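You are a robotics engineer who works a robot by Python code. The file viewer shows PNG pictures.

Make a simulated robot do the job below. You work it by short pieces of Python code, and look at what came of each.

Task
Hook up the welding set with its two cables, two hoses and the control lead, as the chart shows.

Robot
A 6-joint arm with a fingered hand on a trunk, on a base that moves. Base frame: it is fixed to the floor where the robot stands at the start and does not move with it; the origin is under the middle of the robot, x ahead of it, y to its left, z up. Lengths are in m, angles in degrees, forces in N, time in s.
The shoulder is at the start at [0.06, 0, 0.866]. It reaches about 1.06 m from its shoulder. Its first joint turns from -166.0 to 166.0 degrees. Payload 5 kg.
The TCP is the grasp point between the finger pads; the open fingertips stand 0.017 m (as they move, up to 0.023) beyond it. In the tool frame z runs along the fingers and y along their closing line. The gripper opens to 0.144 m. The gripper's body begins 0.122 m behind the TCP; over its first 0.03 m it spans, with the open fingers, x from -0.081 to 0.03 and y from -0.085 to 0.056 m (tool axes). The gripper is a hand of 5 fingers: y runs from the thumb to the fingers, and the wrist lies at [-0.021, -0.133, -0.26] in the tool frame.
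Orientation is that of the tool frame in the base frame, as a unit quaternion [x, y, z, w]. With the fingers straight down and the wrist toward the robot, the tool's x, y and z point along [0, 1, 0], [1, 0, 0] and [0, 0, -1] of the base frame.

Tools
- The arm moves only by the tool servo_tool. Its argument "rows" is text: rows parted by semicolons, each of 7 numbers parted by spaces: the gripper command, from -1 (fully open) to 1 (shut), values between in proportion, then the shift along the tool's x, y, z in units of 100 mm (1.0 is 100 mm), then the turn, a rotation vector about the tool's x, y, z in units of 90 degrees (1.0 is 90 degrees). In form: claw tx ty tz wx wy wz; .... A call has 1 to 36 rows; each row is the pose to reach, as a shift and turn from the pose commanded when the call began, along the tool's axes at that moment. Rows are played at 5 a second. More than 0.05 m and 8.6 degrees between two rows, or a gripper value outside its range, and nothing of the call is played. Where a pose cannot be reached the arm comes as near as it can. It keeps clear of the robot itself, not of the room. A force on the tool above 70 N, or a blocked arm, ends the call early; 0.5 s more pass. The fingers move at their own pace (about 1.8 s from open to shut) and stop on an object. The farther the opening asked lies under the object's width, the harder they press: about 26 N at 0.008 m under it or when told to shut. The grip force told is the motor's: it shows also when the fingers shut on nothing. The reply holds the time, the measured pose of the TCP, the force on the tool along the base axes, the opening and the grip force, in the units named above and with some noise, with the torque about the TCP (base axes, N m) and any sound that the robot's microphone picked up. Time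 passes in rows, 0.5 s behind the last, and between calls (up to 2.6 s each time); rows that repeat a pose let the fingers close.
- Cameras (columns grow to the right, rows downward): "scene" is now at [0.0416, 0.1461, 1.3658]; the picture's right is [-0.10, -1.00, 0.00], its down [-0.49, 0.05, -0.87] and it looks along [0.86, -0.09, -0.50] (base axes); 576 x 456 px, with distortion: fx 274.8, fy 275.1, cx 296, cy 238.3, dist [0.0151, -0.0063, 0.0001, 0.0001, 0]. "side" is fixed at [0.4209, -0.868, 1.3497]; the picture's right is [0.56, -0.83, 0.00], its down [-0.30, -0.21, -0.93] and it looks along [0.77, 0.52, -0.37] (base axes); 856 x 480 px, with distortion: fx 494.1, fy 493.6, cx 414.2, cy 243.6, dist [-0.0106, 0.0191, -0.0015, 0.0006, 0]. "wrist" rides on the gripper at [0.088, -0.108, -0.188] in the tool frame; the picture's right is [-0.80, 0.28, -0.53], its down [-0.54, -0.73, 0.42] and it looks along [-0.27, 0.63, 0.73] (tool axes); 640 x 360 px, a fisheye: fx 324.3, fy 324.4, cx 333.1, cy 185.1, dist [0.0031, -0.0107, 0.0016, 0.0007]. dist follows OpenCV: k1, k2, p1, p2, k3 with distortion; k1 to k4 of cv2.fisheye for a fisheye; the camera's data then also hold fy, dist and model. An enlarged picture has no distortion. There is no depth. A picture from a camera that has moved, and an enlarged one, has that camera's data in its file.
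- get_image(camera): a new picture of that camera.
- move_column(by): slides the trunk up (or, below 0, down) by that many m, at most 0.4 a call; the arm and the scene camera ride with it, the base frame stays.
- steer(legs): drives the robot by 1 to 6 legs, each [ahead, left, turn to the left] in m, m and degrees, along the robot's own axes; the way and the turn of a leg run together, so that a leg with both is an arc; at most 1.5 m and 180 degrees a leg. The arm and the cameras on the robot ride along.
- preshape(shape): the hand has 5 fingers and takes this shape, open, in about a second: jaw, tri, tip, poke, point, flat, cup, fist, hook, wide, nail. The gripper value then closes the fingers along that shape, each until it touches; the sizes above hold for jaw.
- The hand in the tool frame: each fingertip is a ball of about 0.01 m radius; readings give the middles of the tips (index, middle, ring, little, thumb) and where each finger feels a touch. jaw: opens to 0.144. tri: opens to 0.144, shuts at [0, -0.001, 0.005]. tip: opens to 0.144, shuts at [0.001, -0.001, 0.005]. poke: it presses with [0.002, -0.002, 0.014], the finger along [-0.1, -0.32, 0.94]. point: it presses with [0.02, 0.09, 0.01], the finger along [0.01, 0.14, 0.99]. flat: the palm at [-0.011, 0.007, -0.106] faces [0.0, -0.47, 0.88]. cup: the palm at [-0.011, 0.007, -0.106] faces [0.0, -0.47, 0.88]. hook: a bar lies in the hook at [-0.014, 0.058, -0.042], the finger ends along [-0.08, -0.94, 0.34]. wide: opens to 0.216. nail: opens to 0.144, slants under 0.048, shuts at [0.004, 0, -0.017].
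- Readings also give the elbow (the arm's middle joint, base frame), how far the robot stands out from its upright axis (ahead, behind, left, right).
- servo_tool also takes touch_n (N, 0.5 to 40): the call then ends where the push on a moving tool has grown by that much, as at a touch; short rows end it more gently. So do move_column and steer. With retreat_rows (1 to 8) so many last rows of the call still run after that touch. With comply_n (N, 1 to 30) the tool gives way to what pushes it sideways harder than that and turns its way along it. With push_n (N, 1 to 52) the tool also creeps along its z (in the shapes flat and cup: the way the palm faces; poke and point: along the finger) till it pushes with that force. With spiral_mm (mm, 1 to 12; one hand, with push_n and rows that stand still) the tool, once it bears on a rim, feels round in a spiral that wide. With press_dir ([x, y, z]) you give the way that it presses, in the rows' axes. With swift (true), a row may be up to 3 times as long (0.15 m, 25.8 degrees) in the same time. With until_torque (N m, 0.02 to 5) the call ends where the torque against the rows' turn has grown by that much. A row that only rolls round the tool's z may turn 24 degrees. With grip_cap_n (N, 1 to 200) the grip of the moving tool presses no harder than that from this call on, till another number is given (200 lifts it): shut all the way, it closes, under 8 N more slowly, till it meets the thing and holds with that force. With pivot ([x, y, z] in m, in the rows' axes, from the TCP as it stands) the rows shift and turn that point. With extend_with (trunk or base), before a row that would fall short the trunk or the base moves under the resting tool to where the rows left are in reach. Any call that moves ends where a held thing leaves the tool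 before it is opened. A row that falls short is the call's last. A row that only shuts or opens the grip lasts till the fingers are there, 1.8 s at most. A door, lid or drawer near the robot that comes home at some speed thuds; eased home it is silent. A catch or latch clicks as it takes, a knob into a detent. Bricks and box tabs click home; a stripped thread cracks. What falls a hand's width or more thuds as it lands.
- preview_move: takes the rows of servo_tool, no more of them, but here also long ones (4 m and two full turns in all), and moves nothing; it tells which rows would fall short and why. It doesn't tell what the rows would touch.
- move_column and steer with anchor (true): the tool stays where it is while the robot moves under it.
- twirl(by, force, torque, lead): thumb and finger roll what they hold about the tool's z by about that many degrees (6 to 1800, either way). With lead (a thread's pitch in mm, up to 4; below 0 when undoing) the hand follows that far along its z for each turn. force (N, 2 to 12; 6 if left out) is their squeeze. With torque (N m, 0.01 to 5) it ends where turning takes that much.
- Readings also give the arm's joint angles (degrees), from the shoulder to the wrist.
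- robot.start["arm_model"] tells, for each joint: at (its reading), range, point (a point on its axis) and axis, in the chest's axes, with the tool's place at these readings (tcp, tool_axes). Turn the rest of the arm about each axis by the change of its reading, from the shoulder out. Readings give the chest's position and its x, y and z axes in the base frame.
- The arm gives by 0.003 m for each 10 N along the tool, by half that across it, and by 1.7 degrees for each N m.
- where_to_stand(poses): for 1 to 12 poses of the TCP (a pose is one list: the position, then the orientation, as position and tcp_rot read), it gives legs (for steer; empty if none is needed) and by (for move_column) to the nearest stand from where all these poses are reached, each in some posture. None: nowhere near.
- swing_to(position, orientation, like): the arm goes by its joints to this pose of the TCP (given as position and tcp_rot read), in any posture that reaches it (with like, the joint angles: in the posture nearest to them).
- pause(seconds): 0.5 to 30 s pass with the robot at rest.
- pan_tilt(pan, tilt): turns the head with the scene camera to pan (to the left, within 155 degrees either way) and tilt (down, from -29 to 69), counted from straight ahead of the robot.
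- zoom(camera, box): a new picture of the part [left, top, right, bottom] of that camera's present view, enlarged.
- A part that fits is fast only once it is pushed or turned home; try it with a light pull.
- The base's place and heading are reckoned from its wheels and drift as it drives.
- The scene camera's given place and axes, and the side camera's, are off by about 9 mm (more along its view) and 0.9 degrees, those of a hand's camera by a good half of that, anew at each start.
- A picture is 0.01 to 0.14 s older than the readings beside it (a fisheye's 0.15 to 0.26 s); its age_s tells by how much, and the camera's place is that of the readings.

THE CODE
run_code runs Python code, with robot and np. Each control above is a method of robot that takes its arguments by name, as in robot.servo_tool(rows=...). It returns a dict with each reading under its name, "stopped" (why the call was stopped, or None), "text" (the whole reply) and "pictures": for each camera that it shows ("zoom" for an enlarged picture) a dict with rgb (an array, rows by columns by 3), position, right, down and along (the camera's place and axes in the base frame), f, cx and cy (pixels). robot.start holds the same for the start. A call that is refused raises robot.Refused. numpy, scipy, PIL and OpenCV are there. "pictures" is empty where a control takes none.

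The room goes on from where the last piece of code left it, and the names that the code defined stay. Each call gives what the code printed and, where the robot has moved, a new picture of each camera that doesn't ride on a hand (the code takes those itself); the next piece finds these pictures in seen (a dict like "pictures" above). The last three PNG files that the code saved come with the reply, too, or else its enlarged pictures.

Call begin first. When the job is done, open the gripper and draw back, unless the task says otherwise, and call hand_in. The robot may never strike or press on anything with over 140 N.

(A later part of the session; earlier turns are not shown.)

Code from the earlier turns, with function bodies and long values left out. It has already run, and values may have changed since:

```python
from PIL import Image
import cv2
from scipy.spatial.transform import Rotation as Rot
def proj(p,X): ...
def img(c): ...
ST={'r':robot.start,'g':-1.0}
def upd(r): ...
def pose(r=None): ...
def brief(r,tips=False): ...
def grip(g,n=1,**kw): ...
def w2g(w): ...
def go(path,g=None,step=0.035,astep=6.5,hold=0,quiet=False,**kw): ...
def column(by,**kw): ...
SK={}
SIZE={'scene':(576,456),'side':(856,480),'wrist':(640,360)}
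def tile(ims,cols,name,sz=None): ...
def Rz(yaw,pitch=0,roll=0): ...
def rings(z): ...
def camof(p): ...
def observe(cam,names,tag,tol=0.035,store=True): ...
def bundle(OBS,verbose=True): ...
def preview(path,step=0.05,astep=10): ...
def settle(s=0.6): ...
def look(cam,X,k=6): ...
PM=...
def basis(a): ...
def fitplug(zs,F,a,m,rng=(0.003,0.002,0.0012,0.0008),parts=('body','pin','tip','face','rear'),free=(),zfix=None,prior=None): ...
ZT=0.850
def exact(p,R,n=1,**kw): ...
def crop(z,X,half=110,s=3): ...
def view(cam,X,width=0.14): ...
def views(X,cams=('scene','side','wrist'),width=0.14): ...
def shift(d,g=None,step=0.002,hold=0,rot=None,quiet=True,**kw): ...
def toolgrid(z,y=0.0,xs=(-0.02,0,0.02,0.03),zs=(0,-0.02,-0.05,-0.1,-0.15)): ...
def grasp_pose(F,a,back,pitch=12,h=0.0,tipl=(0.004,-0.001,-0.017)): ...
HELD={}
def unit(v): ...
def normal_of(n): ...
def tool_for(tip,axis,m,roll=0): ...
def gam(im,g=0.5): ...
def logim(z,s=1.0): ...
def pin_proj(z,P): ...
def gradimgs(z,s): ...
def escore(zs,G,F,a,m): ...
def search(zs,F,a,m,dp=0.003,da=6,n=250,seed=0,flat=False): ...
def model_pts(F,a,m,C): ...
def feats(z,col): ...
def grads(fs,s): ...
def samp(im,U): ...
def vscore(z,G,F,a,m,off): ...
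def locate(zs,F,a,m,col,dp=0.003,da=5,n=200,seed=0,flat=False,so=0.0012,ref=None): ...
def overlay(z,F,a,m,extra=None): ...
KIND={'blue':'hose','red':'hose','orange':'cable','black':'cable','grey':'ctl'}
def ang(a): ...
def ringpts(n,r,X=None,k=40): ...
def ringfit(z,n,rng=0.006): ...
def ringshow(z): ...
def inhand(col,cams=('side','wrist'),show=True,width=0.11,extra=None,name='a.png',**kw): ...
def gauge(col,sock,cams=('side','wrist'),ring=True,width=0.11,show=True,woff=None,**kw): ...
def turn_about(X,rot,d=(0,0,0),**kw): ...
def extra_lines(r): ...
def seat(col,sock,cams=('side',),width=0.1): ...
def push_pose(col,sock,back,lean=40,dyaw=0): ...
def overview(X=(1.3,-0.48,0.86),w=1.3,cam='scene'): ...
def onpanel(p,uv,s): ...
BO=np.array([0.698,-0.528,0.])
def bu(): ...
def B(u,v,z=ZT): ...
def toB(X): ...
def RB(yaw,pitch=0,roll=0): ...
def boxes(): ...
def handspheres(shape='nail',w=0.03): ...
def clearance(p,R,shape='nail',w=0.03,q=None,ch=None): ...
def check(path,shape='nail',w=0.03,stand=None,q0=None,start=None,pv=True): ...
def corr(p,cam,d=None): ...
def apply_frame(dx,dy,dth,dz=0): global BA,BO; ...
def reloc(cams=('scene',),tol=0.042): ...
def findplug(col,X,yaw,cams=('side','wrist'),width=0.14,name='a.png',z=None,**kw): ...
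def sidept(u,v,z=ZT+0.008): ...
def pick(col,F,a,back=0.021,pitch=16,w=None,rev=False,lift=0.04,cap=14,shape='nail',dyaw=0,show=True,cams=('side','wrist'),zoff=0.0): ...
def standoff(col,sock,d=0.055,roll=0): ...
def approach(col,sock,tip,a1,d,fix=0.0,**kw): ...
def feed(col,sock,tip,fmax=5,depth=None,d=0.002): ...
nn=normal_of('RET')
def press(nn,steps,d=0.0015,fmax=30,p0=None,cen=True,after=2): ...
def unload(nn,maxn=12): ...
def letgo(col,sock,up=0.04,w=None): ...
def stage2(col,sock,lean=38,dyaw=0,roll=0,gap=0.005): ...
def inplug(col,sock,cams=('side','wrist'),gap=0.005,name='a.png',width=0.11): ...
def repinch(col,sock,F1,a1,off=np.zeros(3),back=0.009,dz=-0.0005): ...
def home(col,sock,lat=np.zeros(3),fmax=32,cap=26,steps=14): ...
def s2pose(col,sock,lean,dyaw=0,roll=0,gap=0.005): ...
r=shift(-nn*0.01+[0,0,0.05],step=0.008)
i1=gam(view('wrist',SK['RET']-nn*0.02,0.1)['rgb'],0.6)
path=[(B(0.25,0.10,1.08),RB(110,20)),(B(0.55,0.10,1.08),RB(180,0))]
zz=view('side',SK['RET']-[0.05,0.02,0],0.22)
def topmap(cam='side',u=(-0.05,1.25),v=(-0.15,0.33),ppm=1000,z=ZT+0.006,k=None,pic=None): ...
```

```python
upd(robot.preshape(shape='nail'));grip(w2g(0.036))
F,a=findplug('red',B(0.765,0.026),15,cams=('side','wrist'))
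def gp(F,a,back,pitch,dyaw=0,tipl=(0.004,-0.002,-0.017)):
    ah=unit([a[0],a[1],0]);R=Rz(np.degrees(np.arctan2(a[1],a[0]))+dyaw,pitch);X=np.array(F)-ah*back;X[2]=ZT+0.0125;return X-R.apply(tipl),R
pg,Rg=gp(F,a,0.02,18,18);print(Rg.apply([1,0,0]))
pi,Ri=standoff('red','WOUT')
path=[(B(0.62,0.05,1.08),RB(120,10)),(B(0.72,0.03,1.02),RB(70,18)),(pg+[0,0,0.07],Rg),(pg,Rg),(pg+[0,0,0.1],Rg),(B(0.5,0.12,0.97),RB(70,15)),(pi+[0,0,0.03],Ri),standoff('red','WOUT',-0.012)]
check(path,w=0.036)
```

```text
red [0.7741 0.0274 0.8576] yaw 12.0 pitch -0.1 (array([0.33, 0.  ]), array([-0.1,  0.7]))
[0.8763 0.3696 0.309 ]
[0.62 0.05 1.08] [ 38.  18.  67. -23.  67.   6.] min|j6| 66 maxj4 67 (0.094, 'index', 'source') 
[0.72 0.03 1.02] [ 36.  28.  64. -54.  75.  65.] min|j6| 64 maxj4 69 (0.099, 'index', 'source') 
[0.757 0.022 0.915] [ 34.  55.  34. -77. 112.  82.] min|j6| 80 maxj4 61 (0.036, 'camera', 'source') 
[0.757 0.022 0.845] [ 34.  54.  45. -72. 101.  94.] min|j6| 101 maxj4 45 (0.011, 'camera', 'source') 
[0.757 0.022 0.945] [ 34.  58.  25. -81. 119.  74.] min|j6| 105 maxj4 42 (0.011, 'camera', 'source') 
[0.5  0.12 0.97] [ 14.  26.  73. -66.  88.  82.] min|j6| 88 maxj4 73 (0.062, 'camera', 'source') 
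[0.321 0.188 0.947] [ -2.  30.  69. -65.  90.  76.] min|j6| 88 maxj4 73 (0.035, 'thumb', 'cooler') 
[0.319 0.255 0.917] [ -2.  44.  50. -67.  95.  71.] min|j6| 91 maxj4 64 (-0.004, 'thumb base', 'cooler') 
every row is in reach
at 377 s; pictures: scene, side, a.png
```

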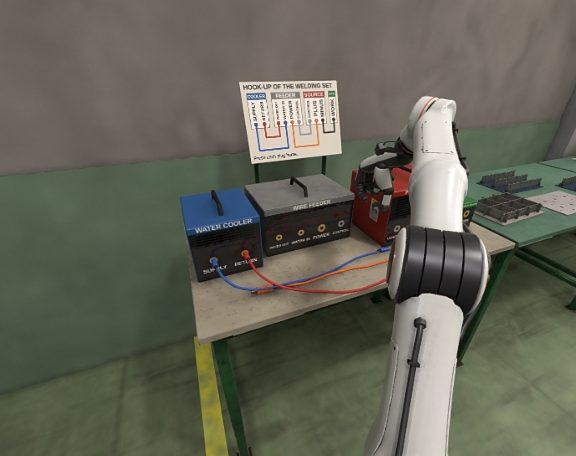

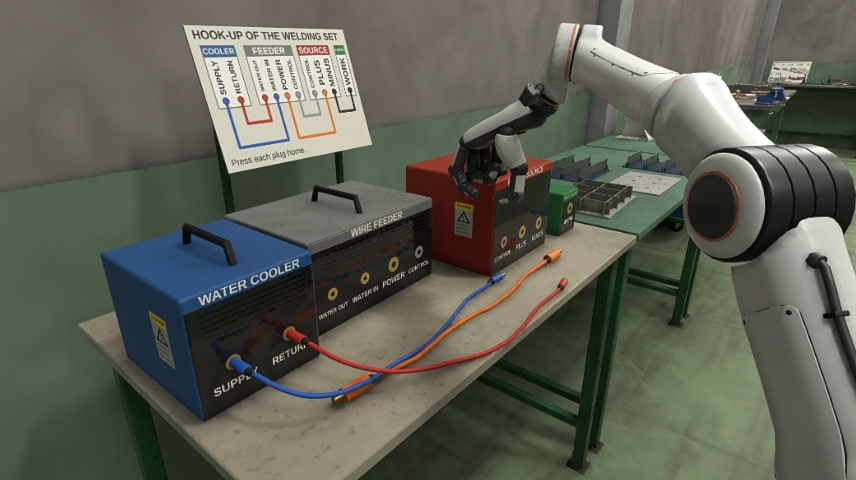

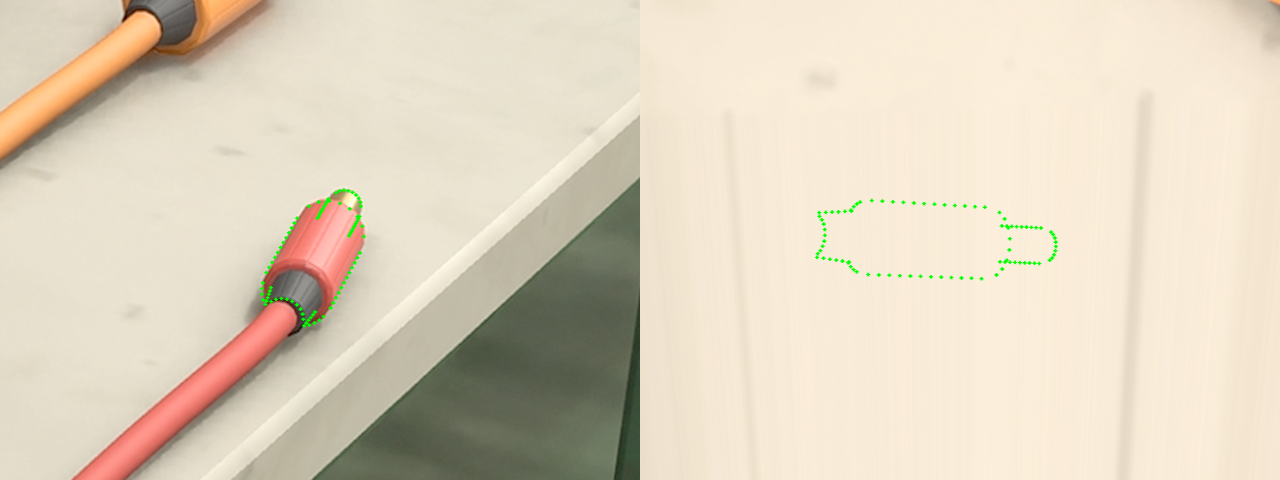

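```python
pg,Rg=gp(F,a,0.02,18,22)
path=[(B(0.62,0.05,1.08),RB(120,10)),(B(0.72,0.02,1.0),RB(70,18)),(pg+[0,0,0.035],Rg)];go(path);settle(1)
F,a=findplug('red',F-a*0.017,12,dp=0.003,da=4)
```

```text
position: [1.4486, -0.602, 0.8786] | tcp_rot: [0.962, 0.228, 0.15, -0.035] | wrist_force: [-0.5, -0.5, 0.8] | torque: [0.02, 0.04, 0.0] | grip_width: 0.0378 | grasp_force: 0.0 | joint angles: [33.8, 50.6, 0.0, 46.1, -71.7, 100.4, 89.7] | stopped: None
    joints allow a turn about the tool's z of: [10.0, -80.0]
    stops so far: 1, the hardest at 119 N
red [0.7713 0.0229 0.8595] yaw 12.1 pitch -0.5 (array([0.3 , 0.43]), array([-3.1,  0.3]))
at 384 s; pictures: scene, side, a.png
```

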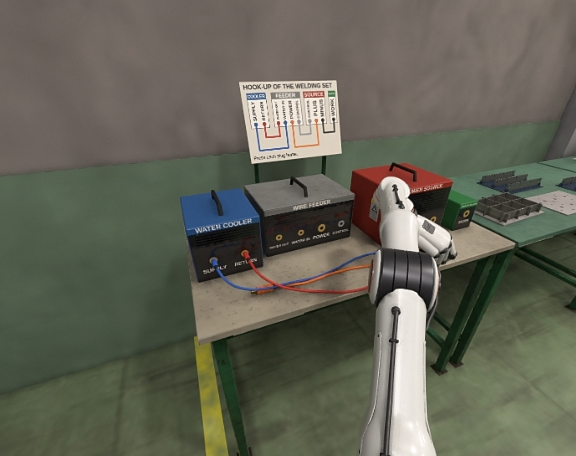

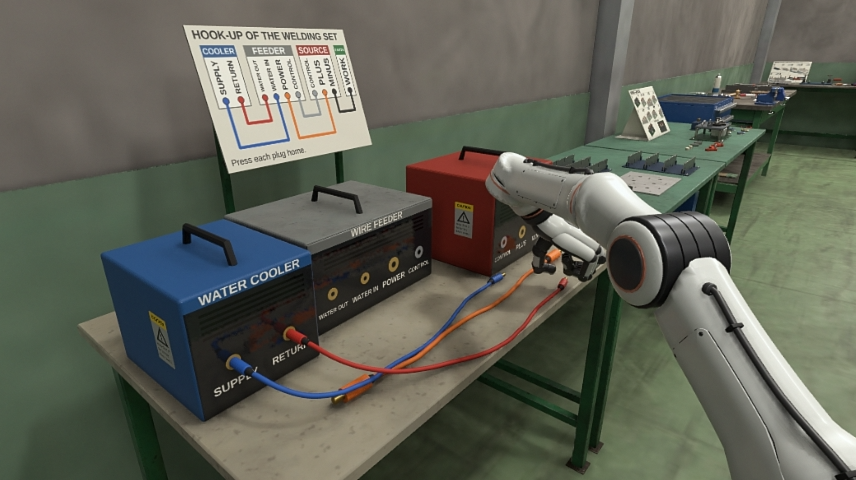

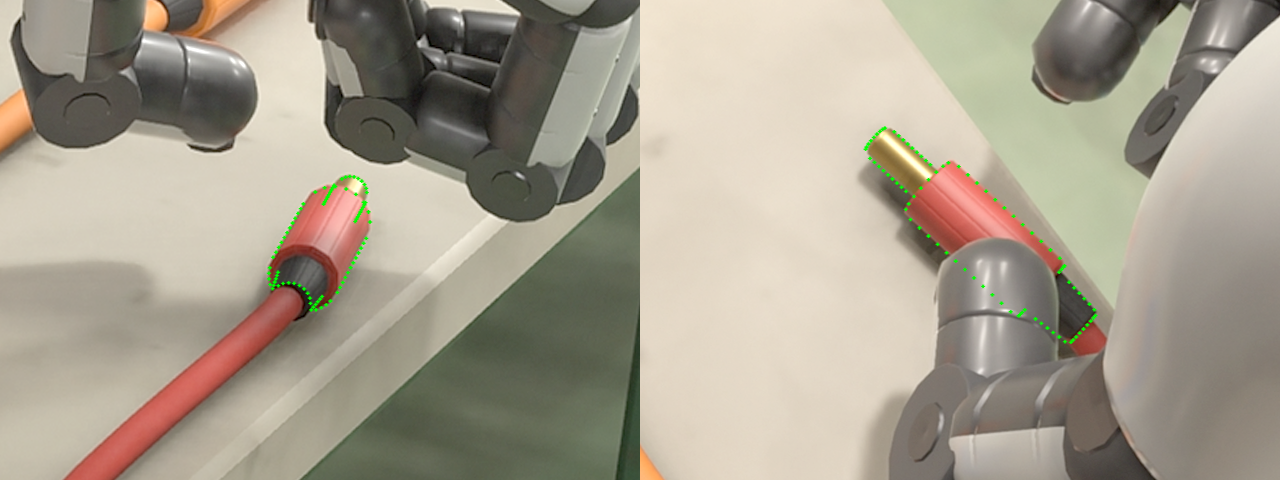

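```python
def pick(col,F,a,back=0.021,pitch=16,w=None,rev=False,lift=0.04,cap=14,shape='nail',dyaw=0,show=True,cams=('side','wrist'),zoff=0.0,roll=0,dy=0):
    m=PM[KIND[col]];w=w or 2*m['r']+0.014
    tipl=(0.004,-0.002+dy,-0.017) if shape=='nail' else (0,-0.001+dy,0.005)
    ah=unit([a[0],a[1],0]);yaw=np.degrees(np.arctan2(a[1],a[0]))+(180 if rev else 0)+dyaw;R=Rz(yaw,pitch,roll)
    X=np.array(F)-ah*back;X[2]=ZT+0.0125+zoff;pg=X-R.apply(tipl)
    go((pg+[0,0,0.03],R),g=w2g(w),step=0.02,astep=5,quiet=True);exact(pg+[0,0,0.024],R)
    r=go((pg+[0,0,-0.007],R),step=0.002,touch_n=3,quiet=True);r=settle(0.5);dz=pose()[0][2]-pg[2]
    print('down to %.1f mm'%(dz*1000),r.get('mean force'),r.get('touch'));HELD['i0']=gam(view('wrist',X,0.11)['rgb'],0.6)
    if dz>0.005: print('STOPPED HIGH');tile([HELD['i0']],1,'a.png');return False
    r=grip(1,4,grip_cap_n=5,push_n=3);ST['cmd']=None;print('shut',r['grip_width'],r['grasp_force'],r.get('touch'))
    p,Rm=pose();aa=Rot.from_euler('z',dyaw*0.7,degrees=True).apply(ah);X[2]=F[2];HELD['F']=Rm.inv().apply(X+aa*back-p);HELD['F'][1]=-0.003;HELD['a']=Rm.inv().apply(aa)
    if lift:
        r=shift([0,0,lift],step=0.005,hold=1);print(r['stopped'])
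        r=grip(1,3,grip_cap_n=cap);r=settle();ST['cmd']=pose();print('lifted',r['grip_width'],r['grasp_force'],r.get('mean force'),r.get('touch'))
    if show: inhand(col,cams=cams,show=False);tile(HELD['ims']+[HELD['i0']],2,'a.png')
    return True
pick('red',F,a,back=0.02,pitch=18,w=0.028,dyaw=21,roll=-1.5,dy=0.001,lift=0.02)
```

```text
err [-0.2478 -0.7941 -0.4264] [ 0.07  0.17 -0.32]
down to -0.7 mm [0.22, 0.01, 1.56] [None, None, None, None, [-0.0031, -0.0214, -0.0075]]
shut 0.0105 5.0 [[0.0062, 0.0067, -0.0143], None, None, None, [-0.0013, -0.0137, -0.0138]]
None
lifted 0.0089 6.3 [-0.25, 0.29, -0.76] [[0.005, 0.0057, -0.0141], None, None, None, [0.002, -0.0092, -0.0151]]
in hand [ 0.0192  0.0031 -0.0075] [0.9392 0.1853 0.289 ] world [ 1.4639 -0.6004  0.8763] yaw 14.5 pitch 1.0 (array([0.1 , 0.45]), array([-1.9,  0.7]))
at 395 s; pictures: scene, side, a.png
```

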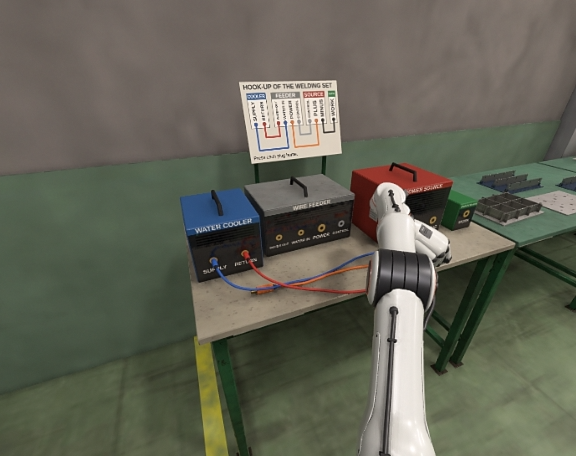

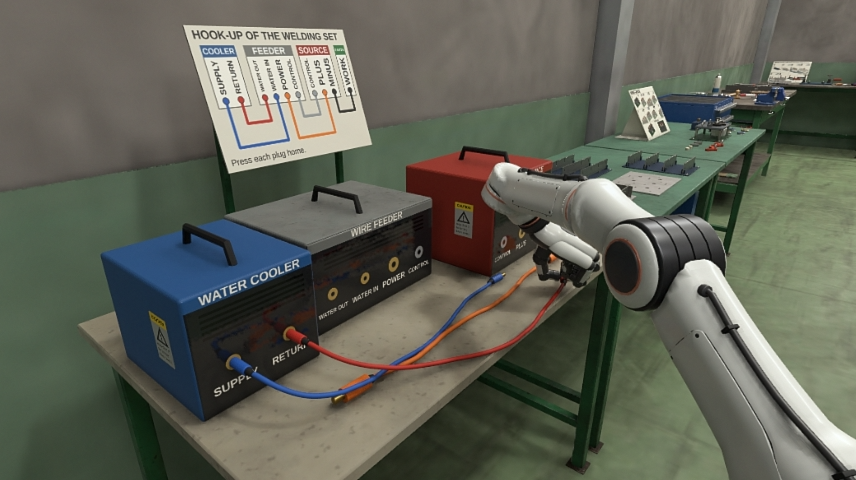

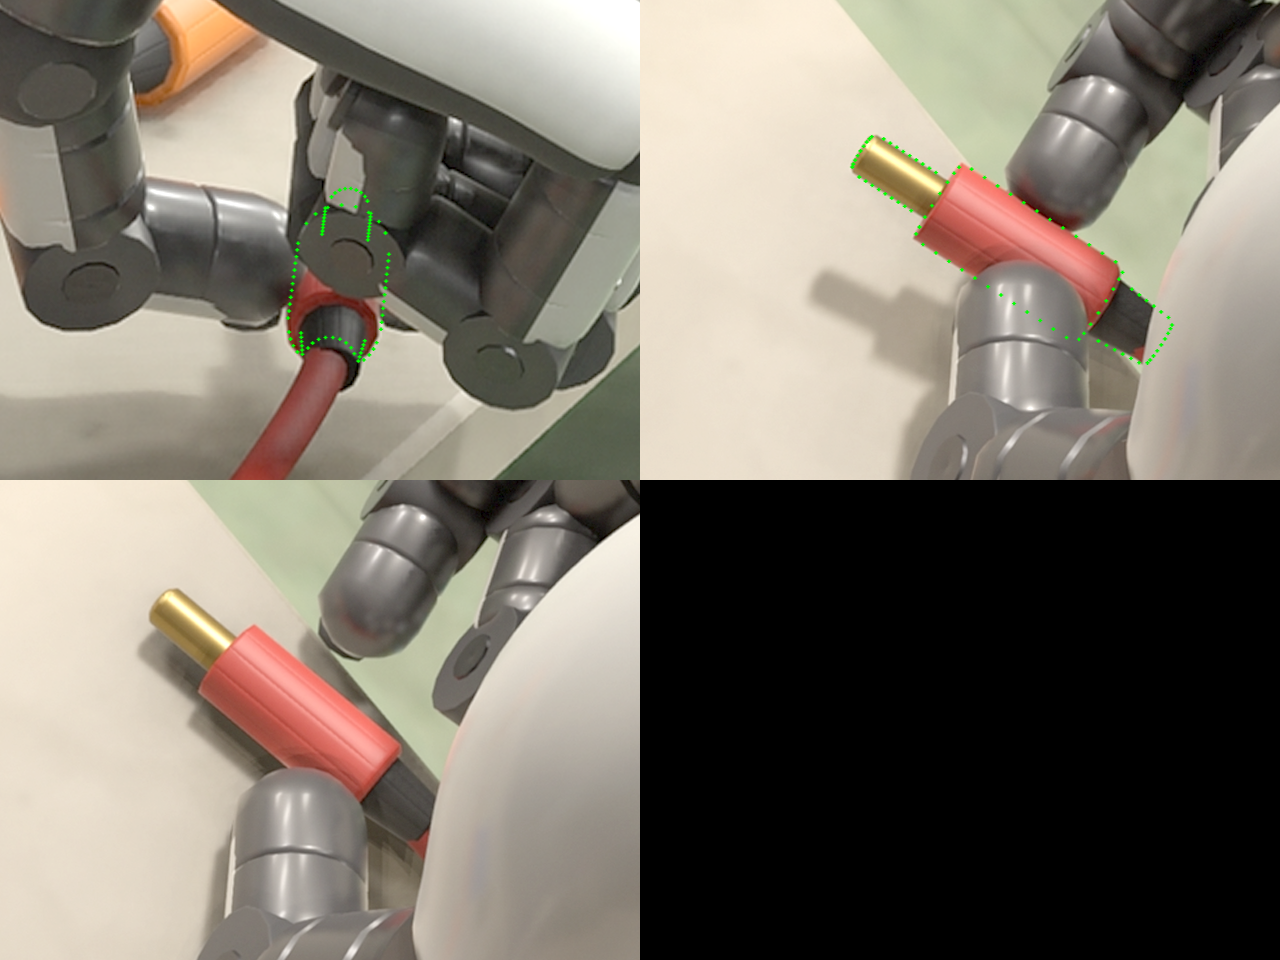

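```python
p,R=pose();pi,Ri=standoff('red','WOUT',0.06,roll=28)
path=[(B(0.70,0.035,0.89),RB(45,18)),(B(0.58,0.10,0.92),RB(65,17))];check(path,w=0.016)
go(path,step=0.012,astep=3);settle(1);inhand('red',da=7)
print(ST['r']['grasp_force'],ST['r'].get('touch'))
```

```text
[0.7   0.035 0.89 ] [ 30.  38.  65. -67.  87.  94.] min|j6| 87 maxj4 65 (0.011, 'camera', 'source') 
[0.58 0.1  0.92] [ 21.  29.  76. -64.  79.  89.] min|j6| 79 maxj4 76 (0.072, 'camera', 'source') 
every row is in reach
position: [1.2823, -0.5027, 0.9225] | tcp_rot: [0.865, 0.479, 0.128, -0.072] | wrist_force: [0.4, 0.3, -1.0] | torque: [0.01, -0.02, 0.02] | grip_width: 0.0073 | grasp_force: 6.3 | joint angles: [20.5, 28.5, 0.0, 75.5, -63.7, 78.9, 88.9] | stopped: None
    touch: [[0.0029, 0.0053, -0.0113], -, -, -, [0.001, -0.0091, -0.0113]]
    joints allow a turn about the tool's z of: [50.0, -60.0]
    stops so far: 1, the hardest at 119 N
in hand [ 0.0203  0.0006 -0.012 ] [ 0.999  -0.0228 -0.0392] world [ 1.2914 -0.4896  0.9396] yaw 59.3 pitch 19.1 (array([0.17, 0.41]), array([-2.4,  0.6]))
6.5 [[0.0025, 0.0051, -0.0107], None, None, None, [0.0011, -0.0084, -0.0107]]
at 400 s; pictures: scene, side, a.png
```

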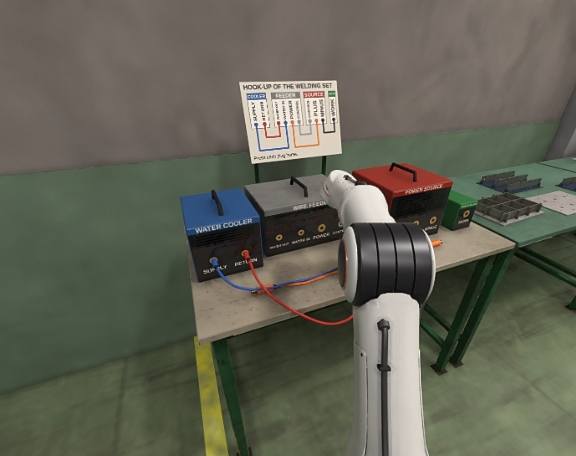

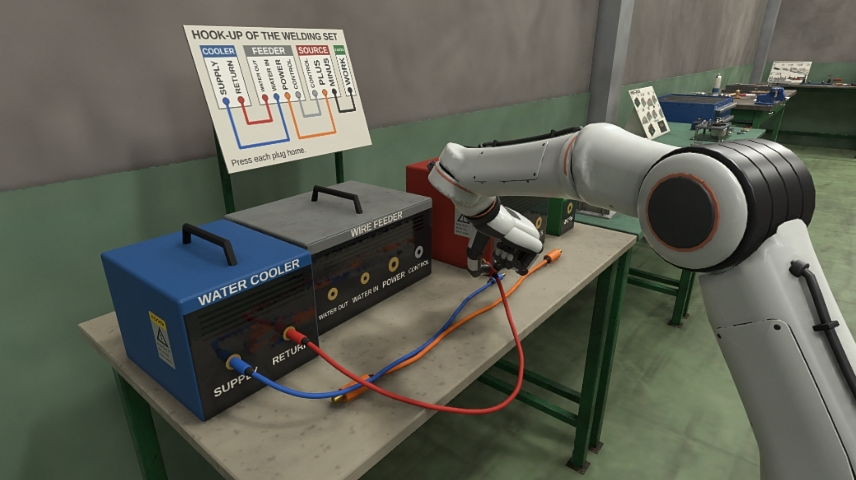

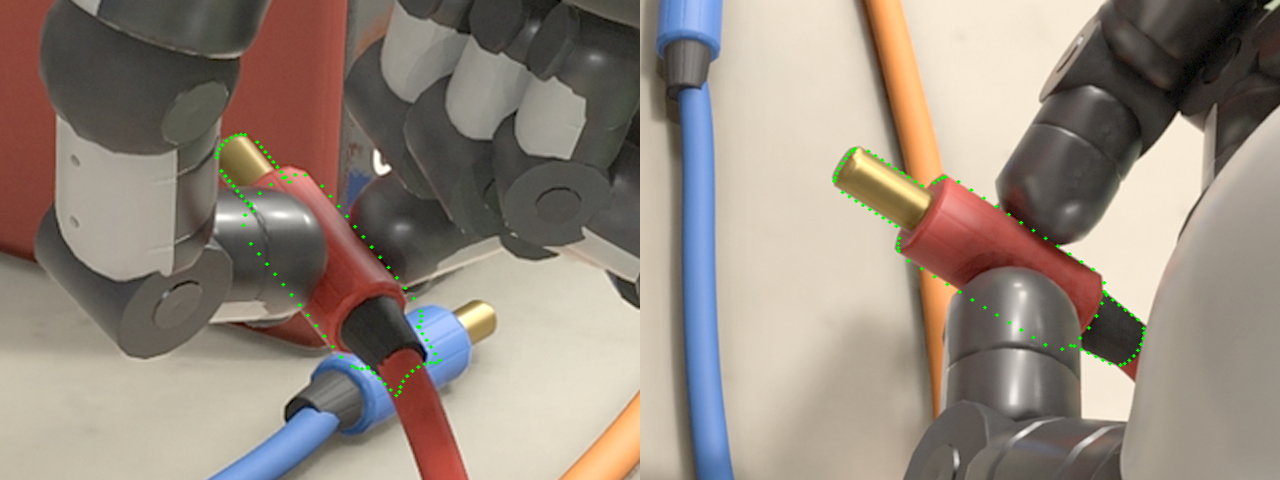

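```python
R=RB(90,17);X=B(0.42,0.195,ZT+0.0125);pg=X-R.apply([0.004,-0.002,-0.017])
path=[(pg+[0,0,0.06],R),(pg+[0,0,0.015],R)];check(path+[(pg,R)],w=0.03)
go(path,step=0.012,astep=3,quiet=True);r=go((pg-[0,0,0.005],R),step=0.002,touch_n=3,quiet=True);r=settle();brief(r,True);print(pose()[0]-pg)
HELD['a']=unit([0.96,0,0.25]);HELD['F']=np.array([0.021,-0.002,-0.007]);inhand('red',da=7)
```

```text
[0.422 0.196 0.905] [  8.  28.  79. -59.  66.  85.] min|j6| 66 maxj4 79 (0.068, 'camera', 'feeder') 
[0.422 0.196 0.86 ] [  8.  30.  83. -60.  62.  91.] min|j6| 62 maxj4 83 (0.035, 'camera', 'feeder') 
[0.422 0.196 0.845] [  8.  31.  84. -61.  60.  93.] min|j6| 60 maxj4 84 (0.027, 'camera', 'feeder') 
every row is in reach
position: [1.1393, -0.3864, 0.8472] | tcp_rot: [0.741, 0.654, 0.111, -0.1] | wrist_force: [1.0, -0.1, 0.7] | torque: [-0.01, -0.01, -0.01] | grip_width: 0.0067 | grasp_force: 6.2 | joint angles: [8.1, 30.1, 0.0, 83.8, -60.4, 60.0, 93.0] | stopped: None
    mean force: [0.45, -0.05, 1.14]
    fingertips: [[0.0052, 0.0132, -0.0154], [-0.0116, -0.0025, -0.0845], [-0.0351, -0.0061, -0.0925], [-0.0515, -0.0085, -0.1002], [0.0042, -0.0169, -0.0177]]
    touch: [[0.0035, 0.006, -0.0117], -, -, -, [0.0037, -0.0088, -0.0094]]
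    stops so far: 1, the hardest at 119 N
[-0.0002  0.0012  0.0021]
in hand [ 0.0194 -0.0021 -0.007 ] [0.9402 0.0011 0.3406] world [ 1.1393 -0.3698  0.8596] yaw 82.8 pitch -2.7 (array([0.19, 0.48]), array([-1. , -0.1]))
at 408 s; pictures: scene, side, a.png
```

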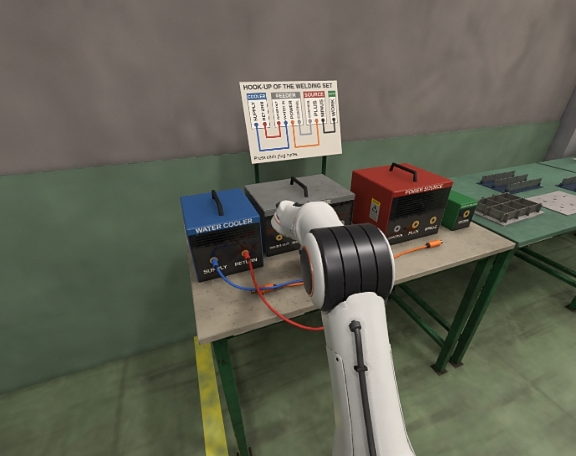

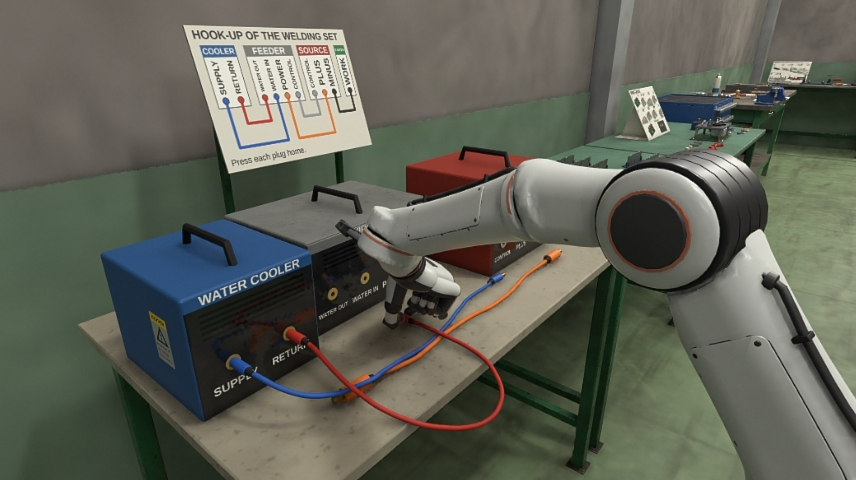

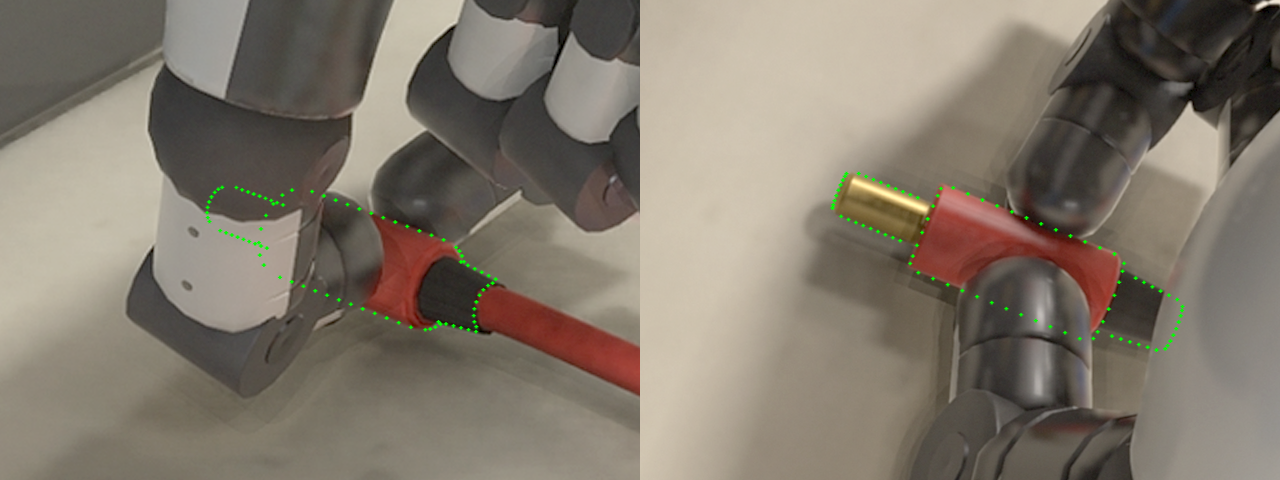

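```python
r=grip(1,4,grip_cap_n=17);print(r['grasp_force'],r.get('touch'),r.get('mean force'))
if r['grasp_force']<12:
    r=grip(w2g(0.018),2,grip_cap_n=200);print(r['grasp_force'],r['grip_width'])
    r=grip(1,4,grip_cap_n=17,push_n=3);ST['cmd']=None;print(r['grasp_force'],r.get('touch'),r.get('mean force'))
r=shift([0,0,0.06],step=0.005,hold=2);r=settle();ST['cmd']=pose();print(r['grasp_force'],r.get('touch'));inhand('red',da=7)
```

```text
7.3 [[0.003, 0.0064, -0.0109], None, None, None, [0.0043, -0.0087, -0.0107]] [0.01, -0.24, 0.98]
0.0 0.0187
17.4 [[0.0006, 0.0069, -0.012], None, None, None, [0.0063, -0.0074, -0.0102]] [0.43, 0.16, 3.1]
7.7 [[0.0005, 0.0071, -0.0111], None, None, None, [0.0042, -0.0082, -0.013]]
in hand [ 0.0203 -0.0045 -0.0079] [ 0.9718 -0.0756  0.2233] world [ 1.1377 -0.3698  0.9192] yaw 87.2 pitch 4.3 (array([0.21, 0.4 ]), array([-0.9, -0.7]))
at 417 s; pictures: scene, side, a.png
```

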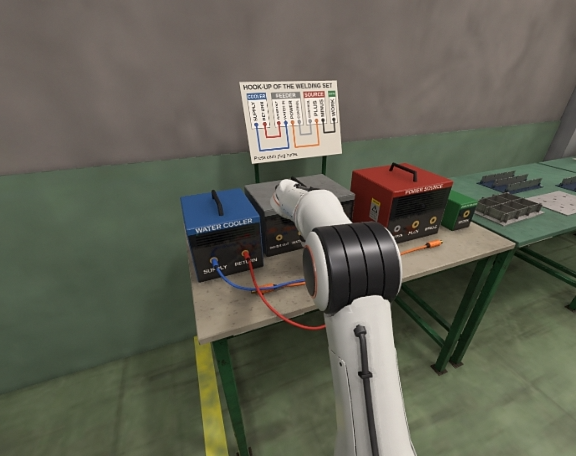

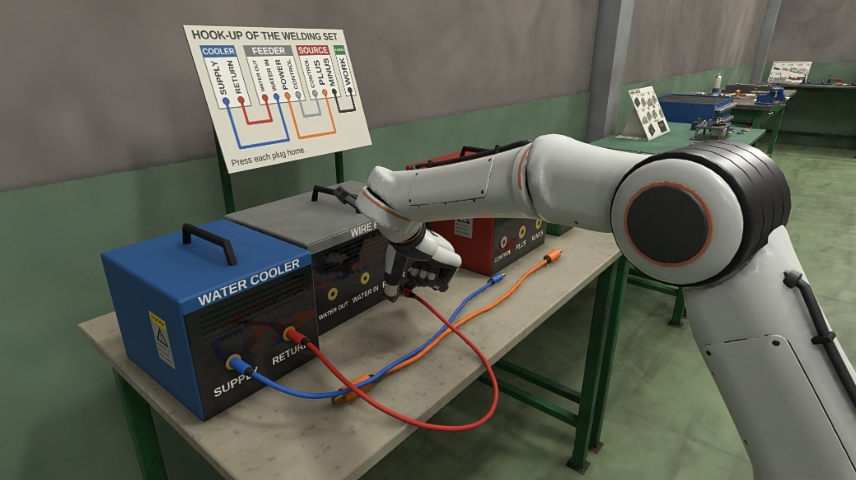

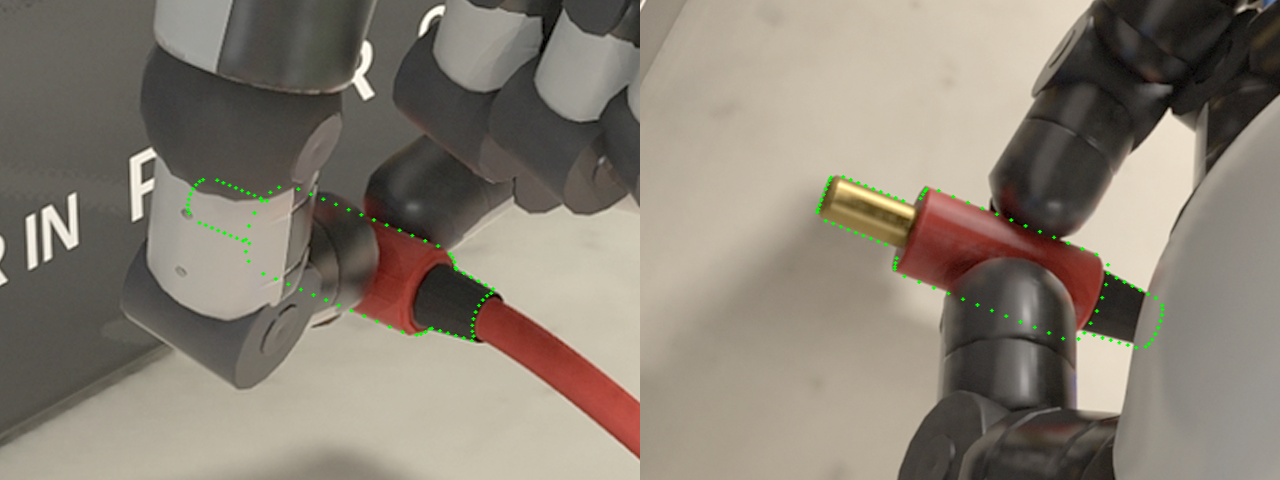

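```python
pi,Ri=standoff('red','WOUT',0.055,roll=45);check([(pi,Ri),standoff('red','WOUT',-0.012,roll=45)],w=0.028)
go((pi,Ri),step=0.012,astep=3);settle(1)
tip,a1=gauge('red','WOUT',da=6)
```

```text
[0.313 0.189 0.915] [ 17.  36.  60. -19.  94.  51.] min|j6| 70 maxj4 75 (0.052, 'thumb', 'cooler') 
[0.311 0.256 0.915] [ 15.  55.  28. -28. 112.  47.] min|j6| 98 maxj4 52 (0.01, 'thumb', 'feeder') 
every row is in reach
position: [1.0283, -0.3822, 0.9157] | tcp_rot: [0.731, 0.561, -0.189, -0.34] | wrist_force: [-0.1, 0.5, -0.3] | torque: [0.01, 0.0, -0.03] | grip_width: 0.0081 | grasp_force: 7.8 | joint angles: [16.7, 36.0, 0.0, 60.5, -18.9, 94.3, 50.8] | stopped: None
    touch: [[0.0012, 0.0068, -0.0096], -, -, -, [0.0043, -0.0078, -0.0111]]
    joints allow a turn about the tool's z of: [20.0, -180.0]
    stops so far: 1, the hardest at 119 N
ring [-0.7 -2.2 -0.3] 0.67
tip-socket (right,in,up) mm [  0.4 -54.7  -2.6] yaw err 1.4 pitch -0.4 hand [ 0.0188 -0.0026 -0.0076] [ 0.966  -0.0863  0.2437] (array([0.4 , 0.44]), array([ 0.3, -0.2]))
at 422 s; pictures: scene, side, a.png
```

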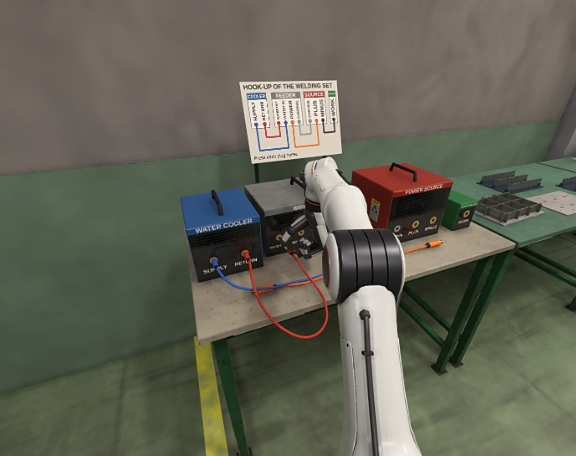

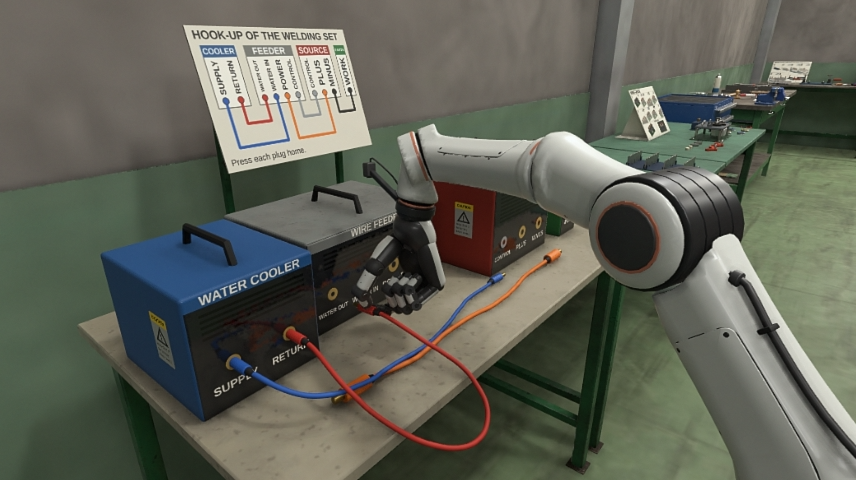

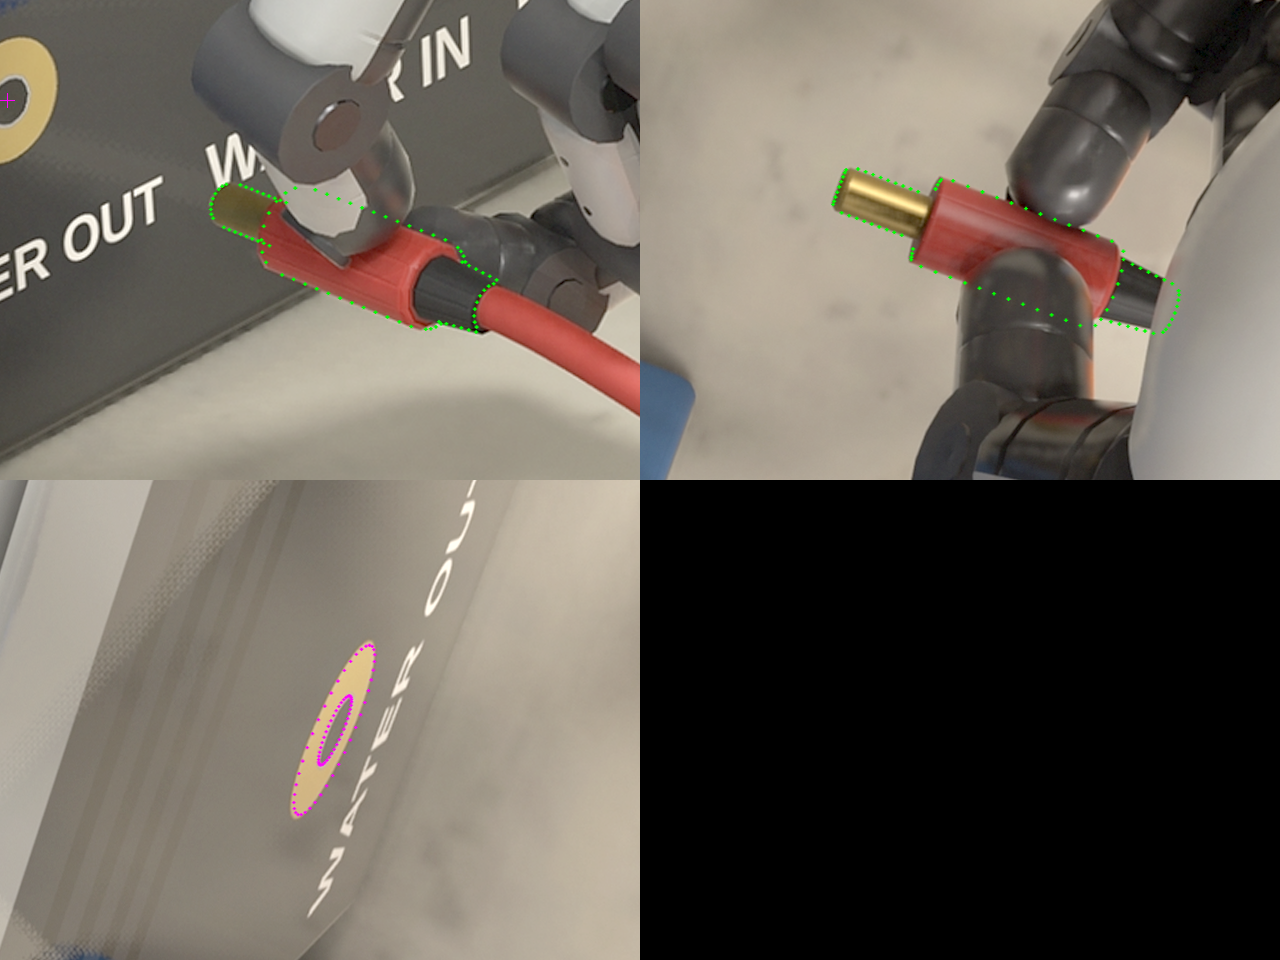

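```python
tip,a1=approach('red','WOUT',tip,a1,0.035,fix=0.5,show=False)
tip,a1=approach('red','WOUT',tip,a1,0.008,ring=False,show=False)
grip(1,2,grip_cap_n=19)
x=feed('red','WOUT',tip,fmax=10,depth=0.02)
tile(seat('red','WOUT'),2,'a.png')
```

```text
ring [-1.5 -2.3  0.1] 0.41
tip-socket (right,in,up) mm [ -4.2 -34.4  -2.1] yaw err 6.3 pitch -2.0 hand [ 0.0182 -0.0039 -0.0049] [ 0.9363 -0.1331  0.3249] (array([0.41, 0.43]), array([ 0.4, -0.3]))
tip-socket (right,in,up) mm [ -5.4 -10.5  -1.8] yaw err 11.1 pitch -5.1 hand [ 0.0185 -0.004  -0.0009] [ 0.8965 -0.1523  0.416 ] (array([0.41, 0.39]), array([-1.3, -0.2]))
Traceback (most recent call last):
  File "code69", line 5, in <module>
    x=feed('red','WOUT',tip,fmax=10,depth=0.02)
  File "code51", line 6, in feed
    r=shift(nn*d+lat,step=0.001,hold=3);x+=d;f=np.array(r['mean force'])-f0*0.5
                                                        ~^^^^^^^^^^^^^^
KeyError: 'mean force'
at 445 s; pictures: scene, side, 845_zoom.png, 849_zoom.png, 851_zoom.png
```

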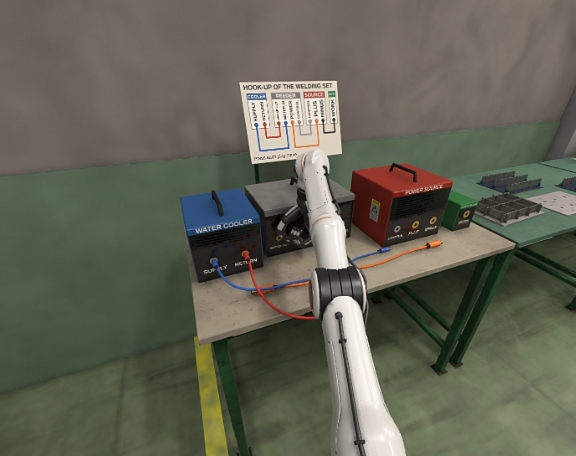

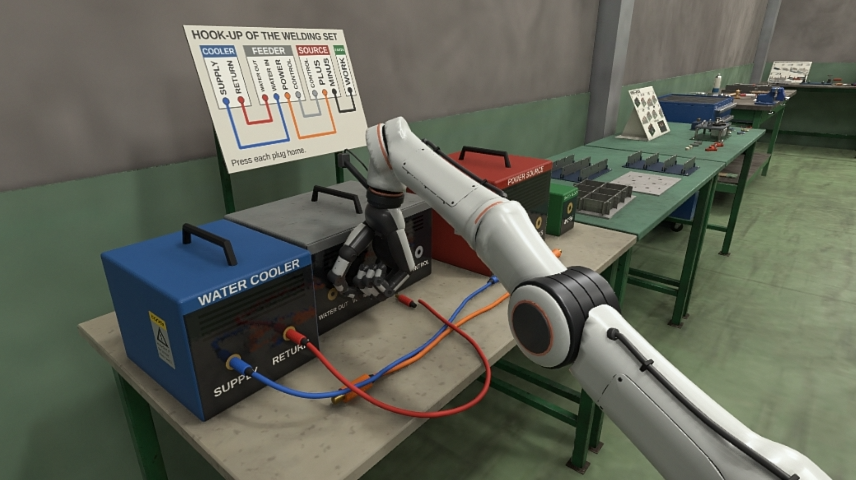

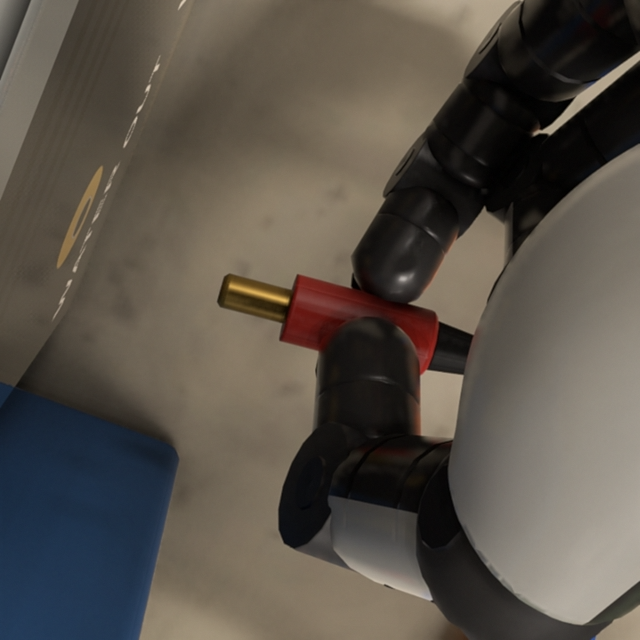

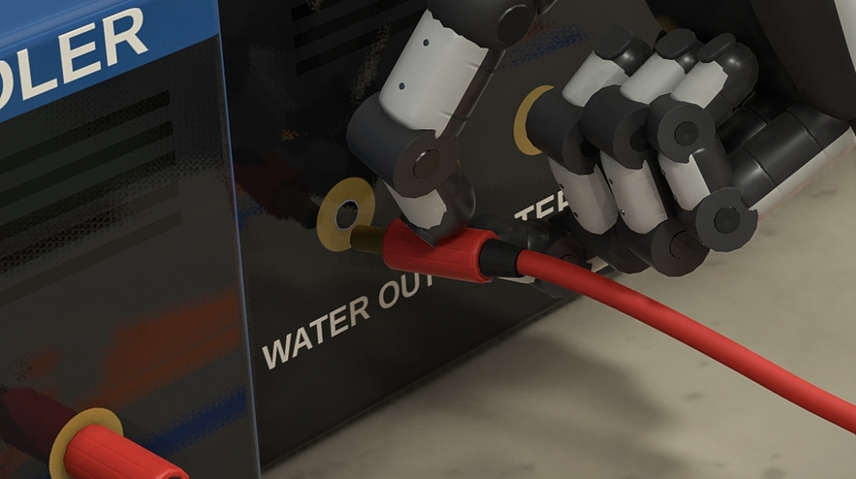

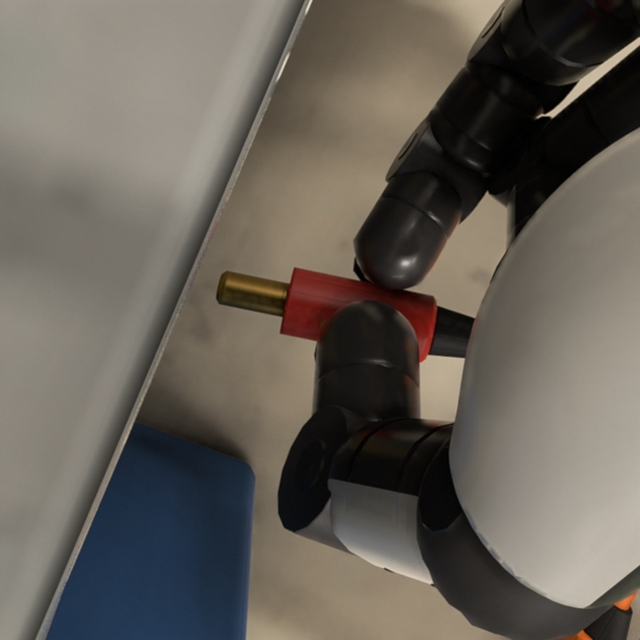

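```python
print(ST['r']['text'])
nn=normal_of('WOUT');r=settle();ST['cmd']=pose()
X=sidept(410,302);print(toB(X));i1=gam(view('side',X,0.16)['rgb'],0.7)
r=shift(-nn*0.06+[0,0,0.04],step=0.012,g=w2g(0.03));settle(1);brief(ST['r'])
tile([i1,gam(view('wrist',X,0.16)['rgb'],0.7),gam(view('scene',X,0.25)['rgb'],0.7),gam(view('side',SK['WOUT'],0.12)['rgb'],0.7)],2,'a.png')
```

```text
clock: 445.4
position: [1.0448, -0.3097, 0.9215]
tcp_rot: [0.736, 0.555, -0.185, -0.34]
wrist_force: [-0.5, 0.0, -0.3]
torque: [-0.02, -0.01, -0.02]
grip_width: 0.0
grasp_force: 19.3
shape: nail
fingertips: [[0.0063, 0.0081, -0.0165], [-0.0123, -0.0062, -0.0691], [-0.0349, -0.0094, -0.0796], [-0.052, -0.0111, -0.0887], [0.0038, -0.01, -0.0178]]
joint angles: [15.2, 62.8, 0.0, 13.8, -32.8, 121.4, 43.0]
elbow: [0.9514, -0.7423, 1.0656]
joints allow a turn about the tool's z of: [0.0, 0.0]
trunk travel left (down, up): [-0.344, 0.246]
robot x, y, heading: [0.8037, -1.1036, 80.1]
stands out: [0.893, 0.319, 0.319, 0.319]
chest position: [0.8, -1.1007, 0.9374]
chest axes: [[0.1695, 0.9855, -0.0019], [-0.9855, 0.1695, 0.0002], [0.0005, 0.0019, 1.0]]
head pan, tilt: [-19.9, 31.9]
stops so far: 1, the hardest at 119 N
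stopped in row 3: the held thing left the tool; the commanded pose is now the measured one
[0.4789 0.2306 0.858 ]
position: [1.04, -0.368, 0.9605] | tcp_rot: [0.736, 0.555, -0.185, -0.34] | wrist_force: [0.1, 0.1, -0.4] | torque: [-0.02, -0.02, -0.01] | grip_width: 0.0297 | grasp_force: 0.0 | joint angles: [16.9, 40.2, 0.0, 47.6, -24.5, 105.8, 47.9] | stopped: None
    mean force: [0.06, -0.18, -0.07]
    stops so far: 1, the hardest at 119 N
at 450 s; pictures: scene, side, a.png
```

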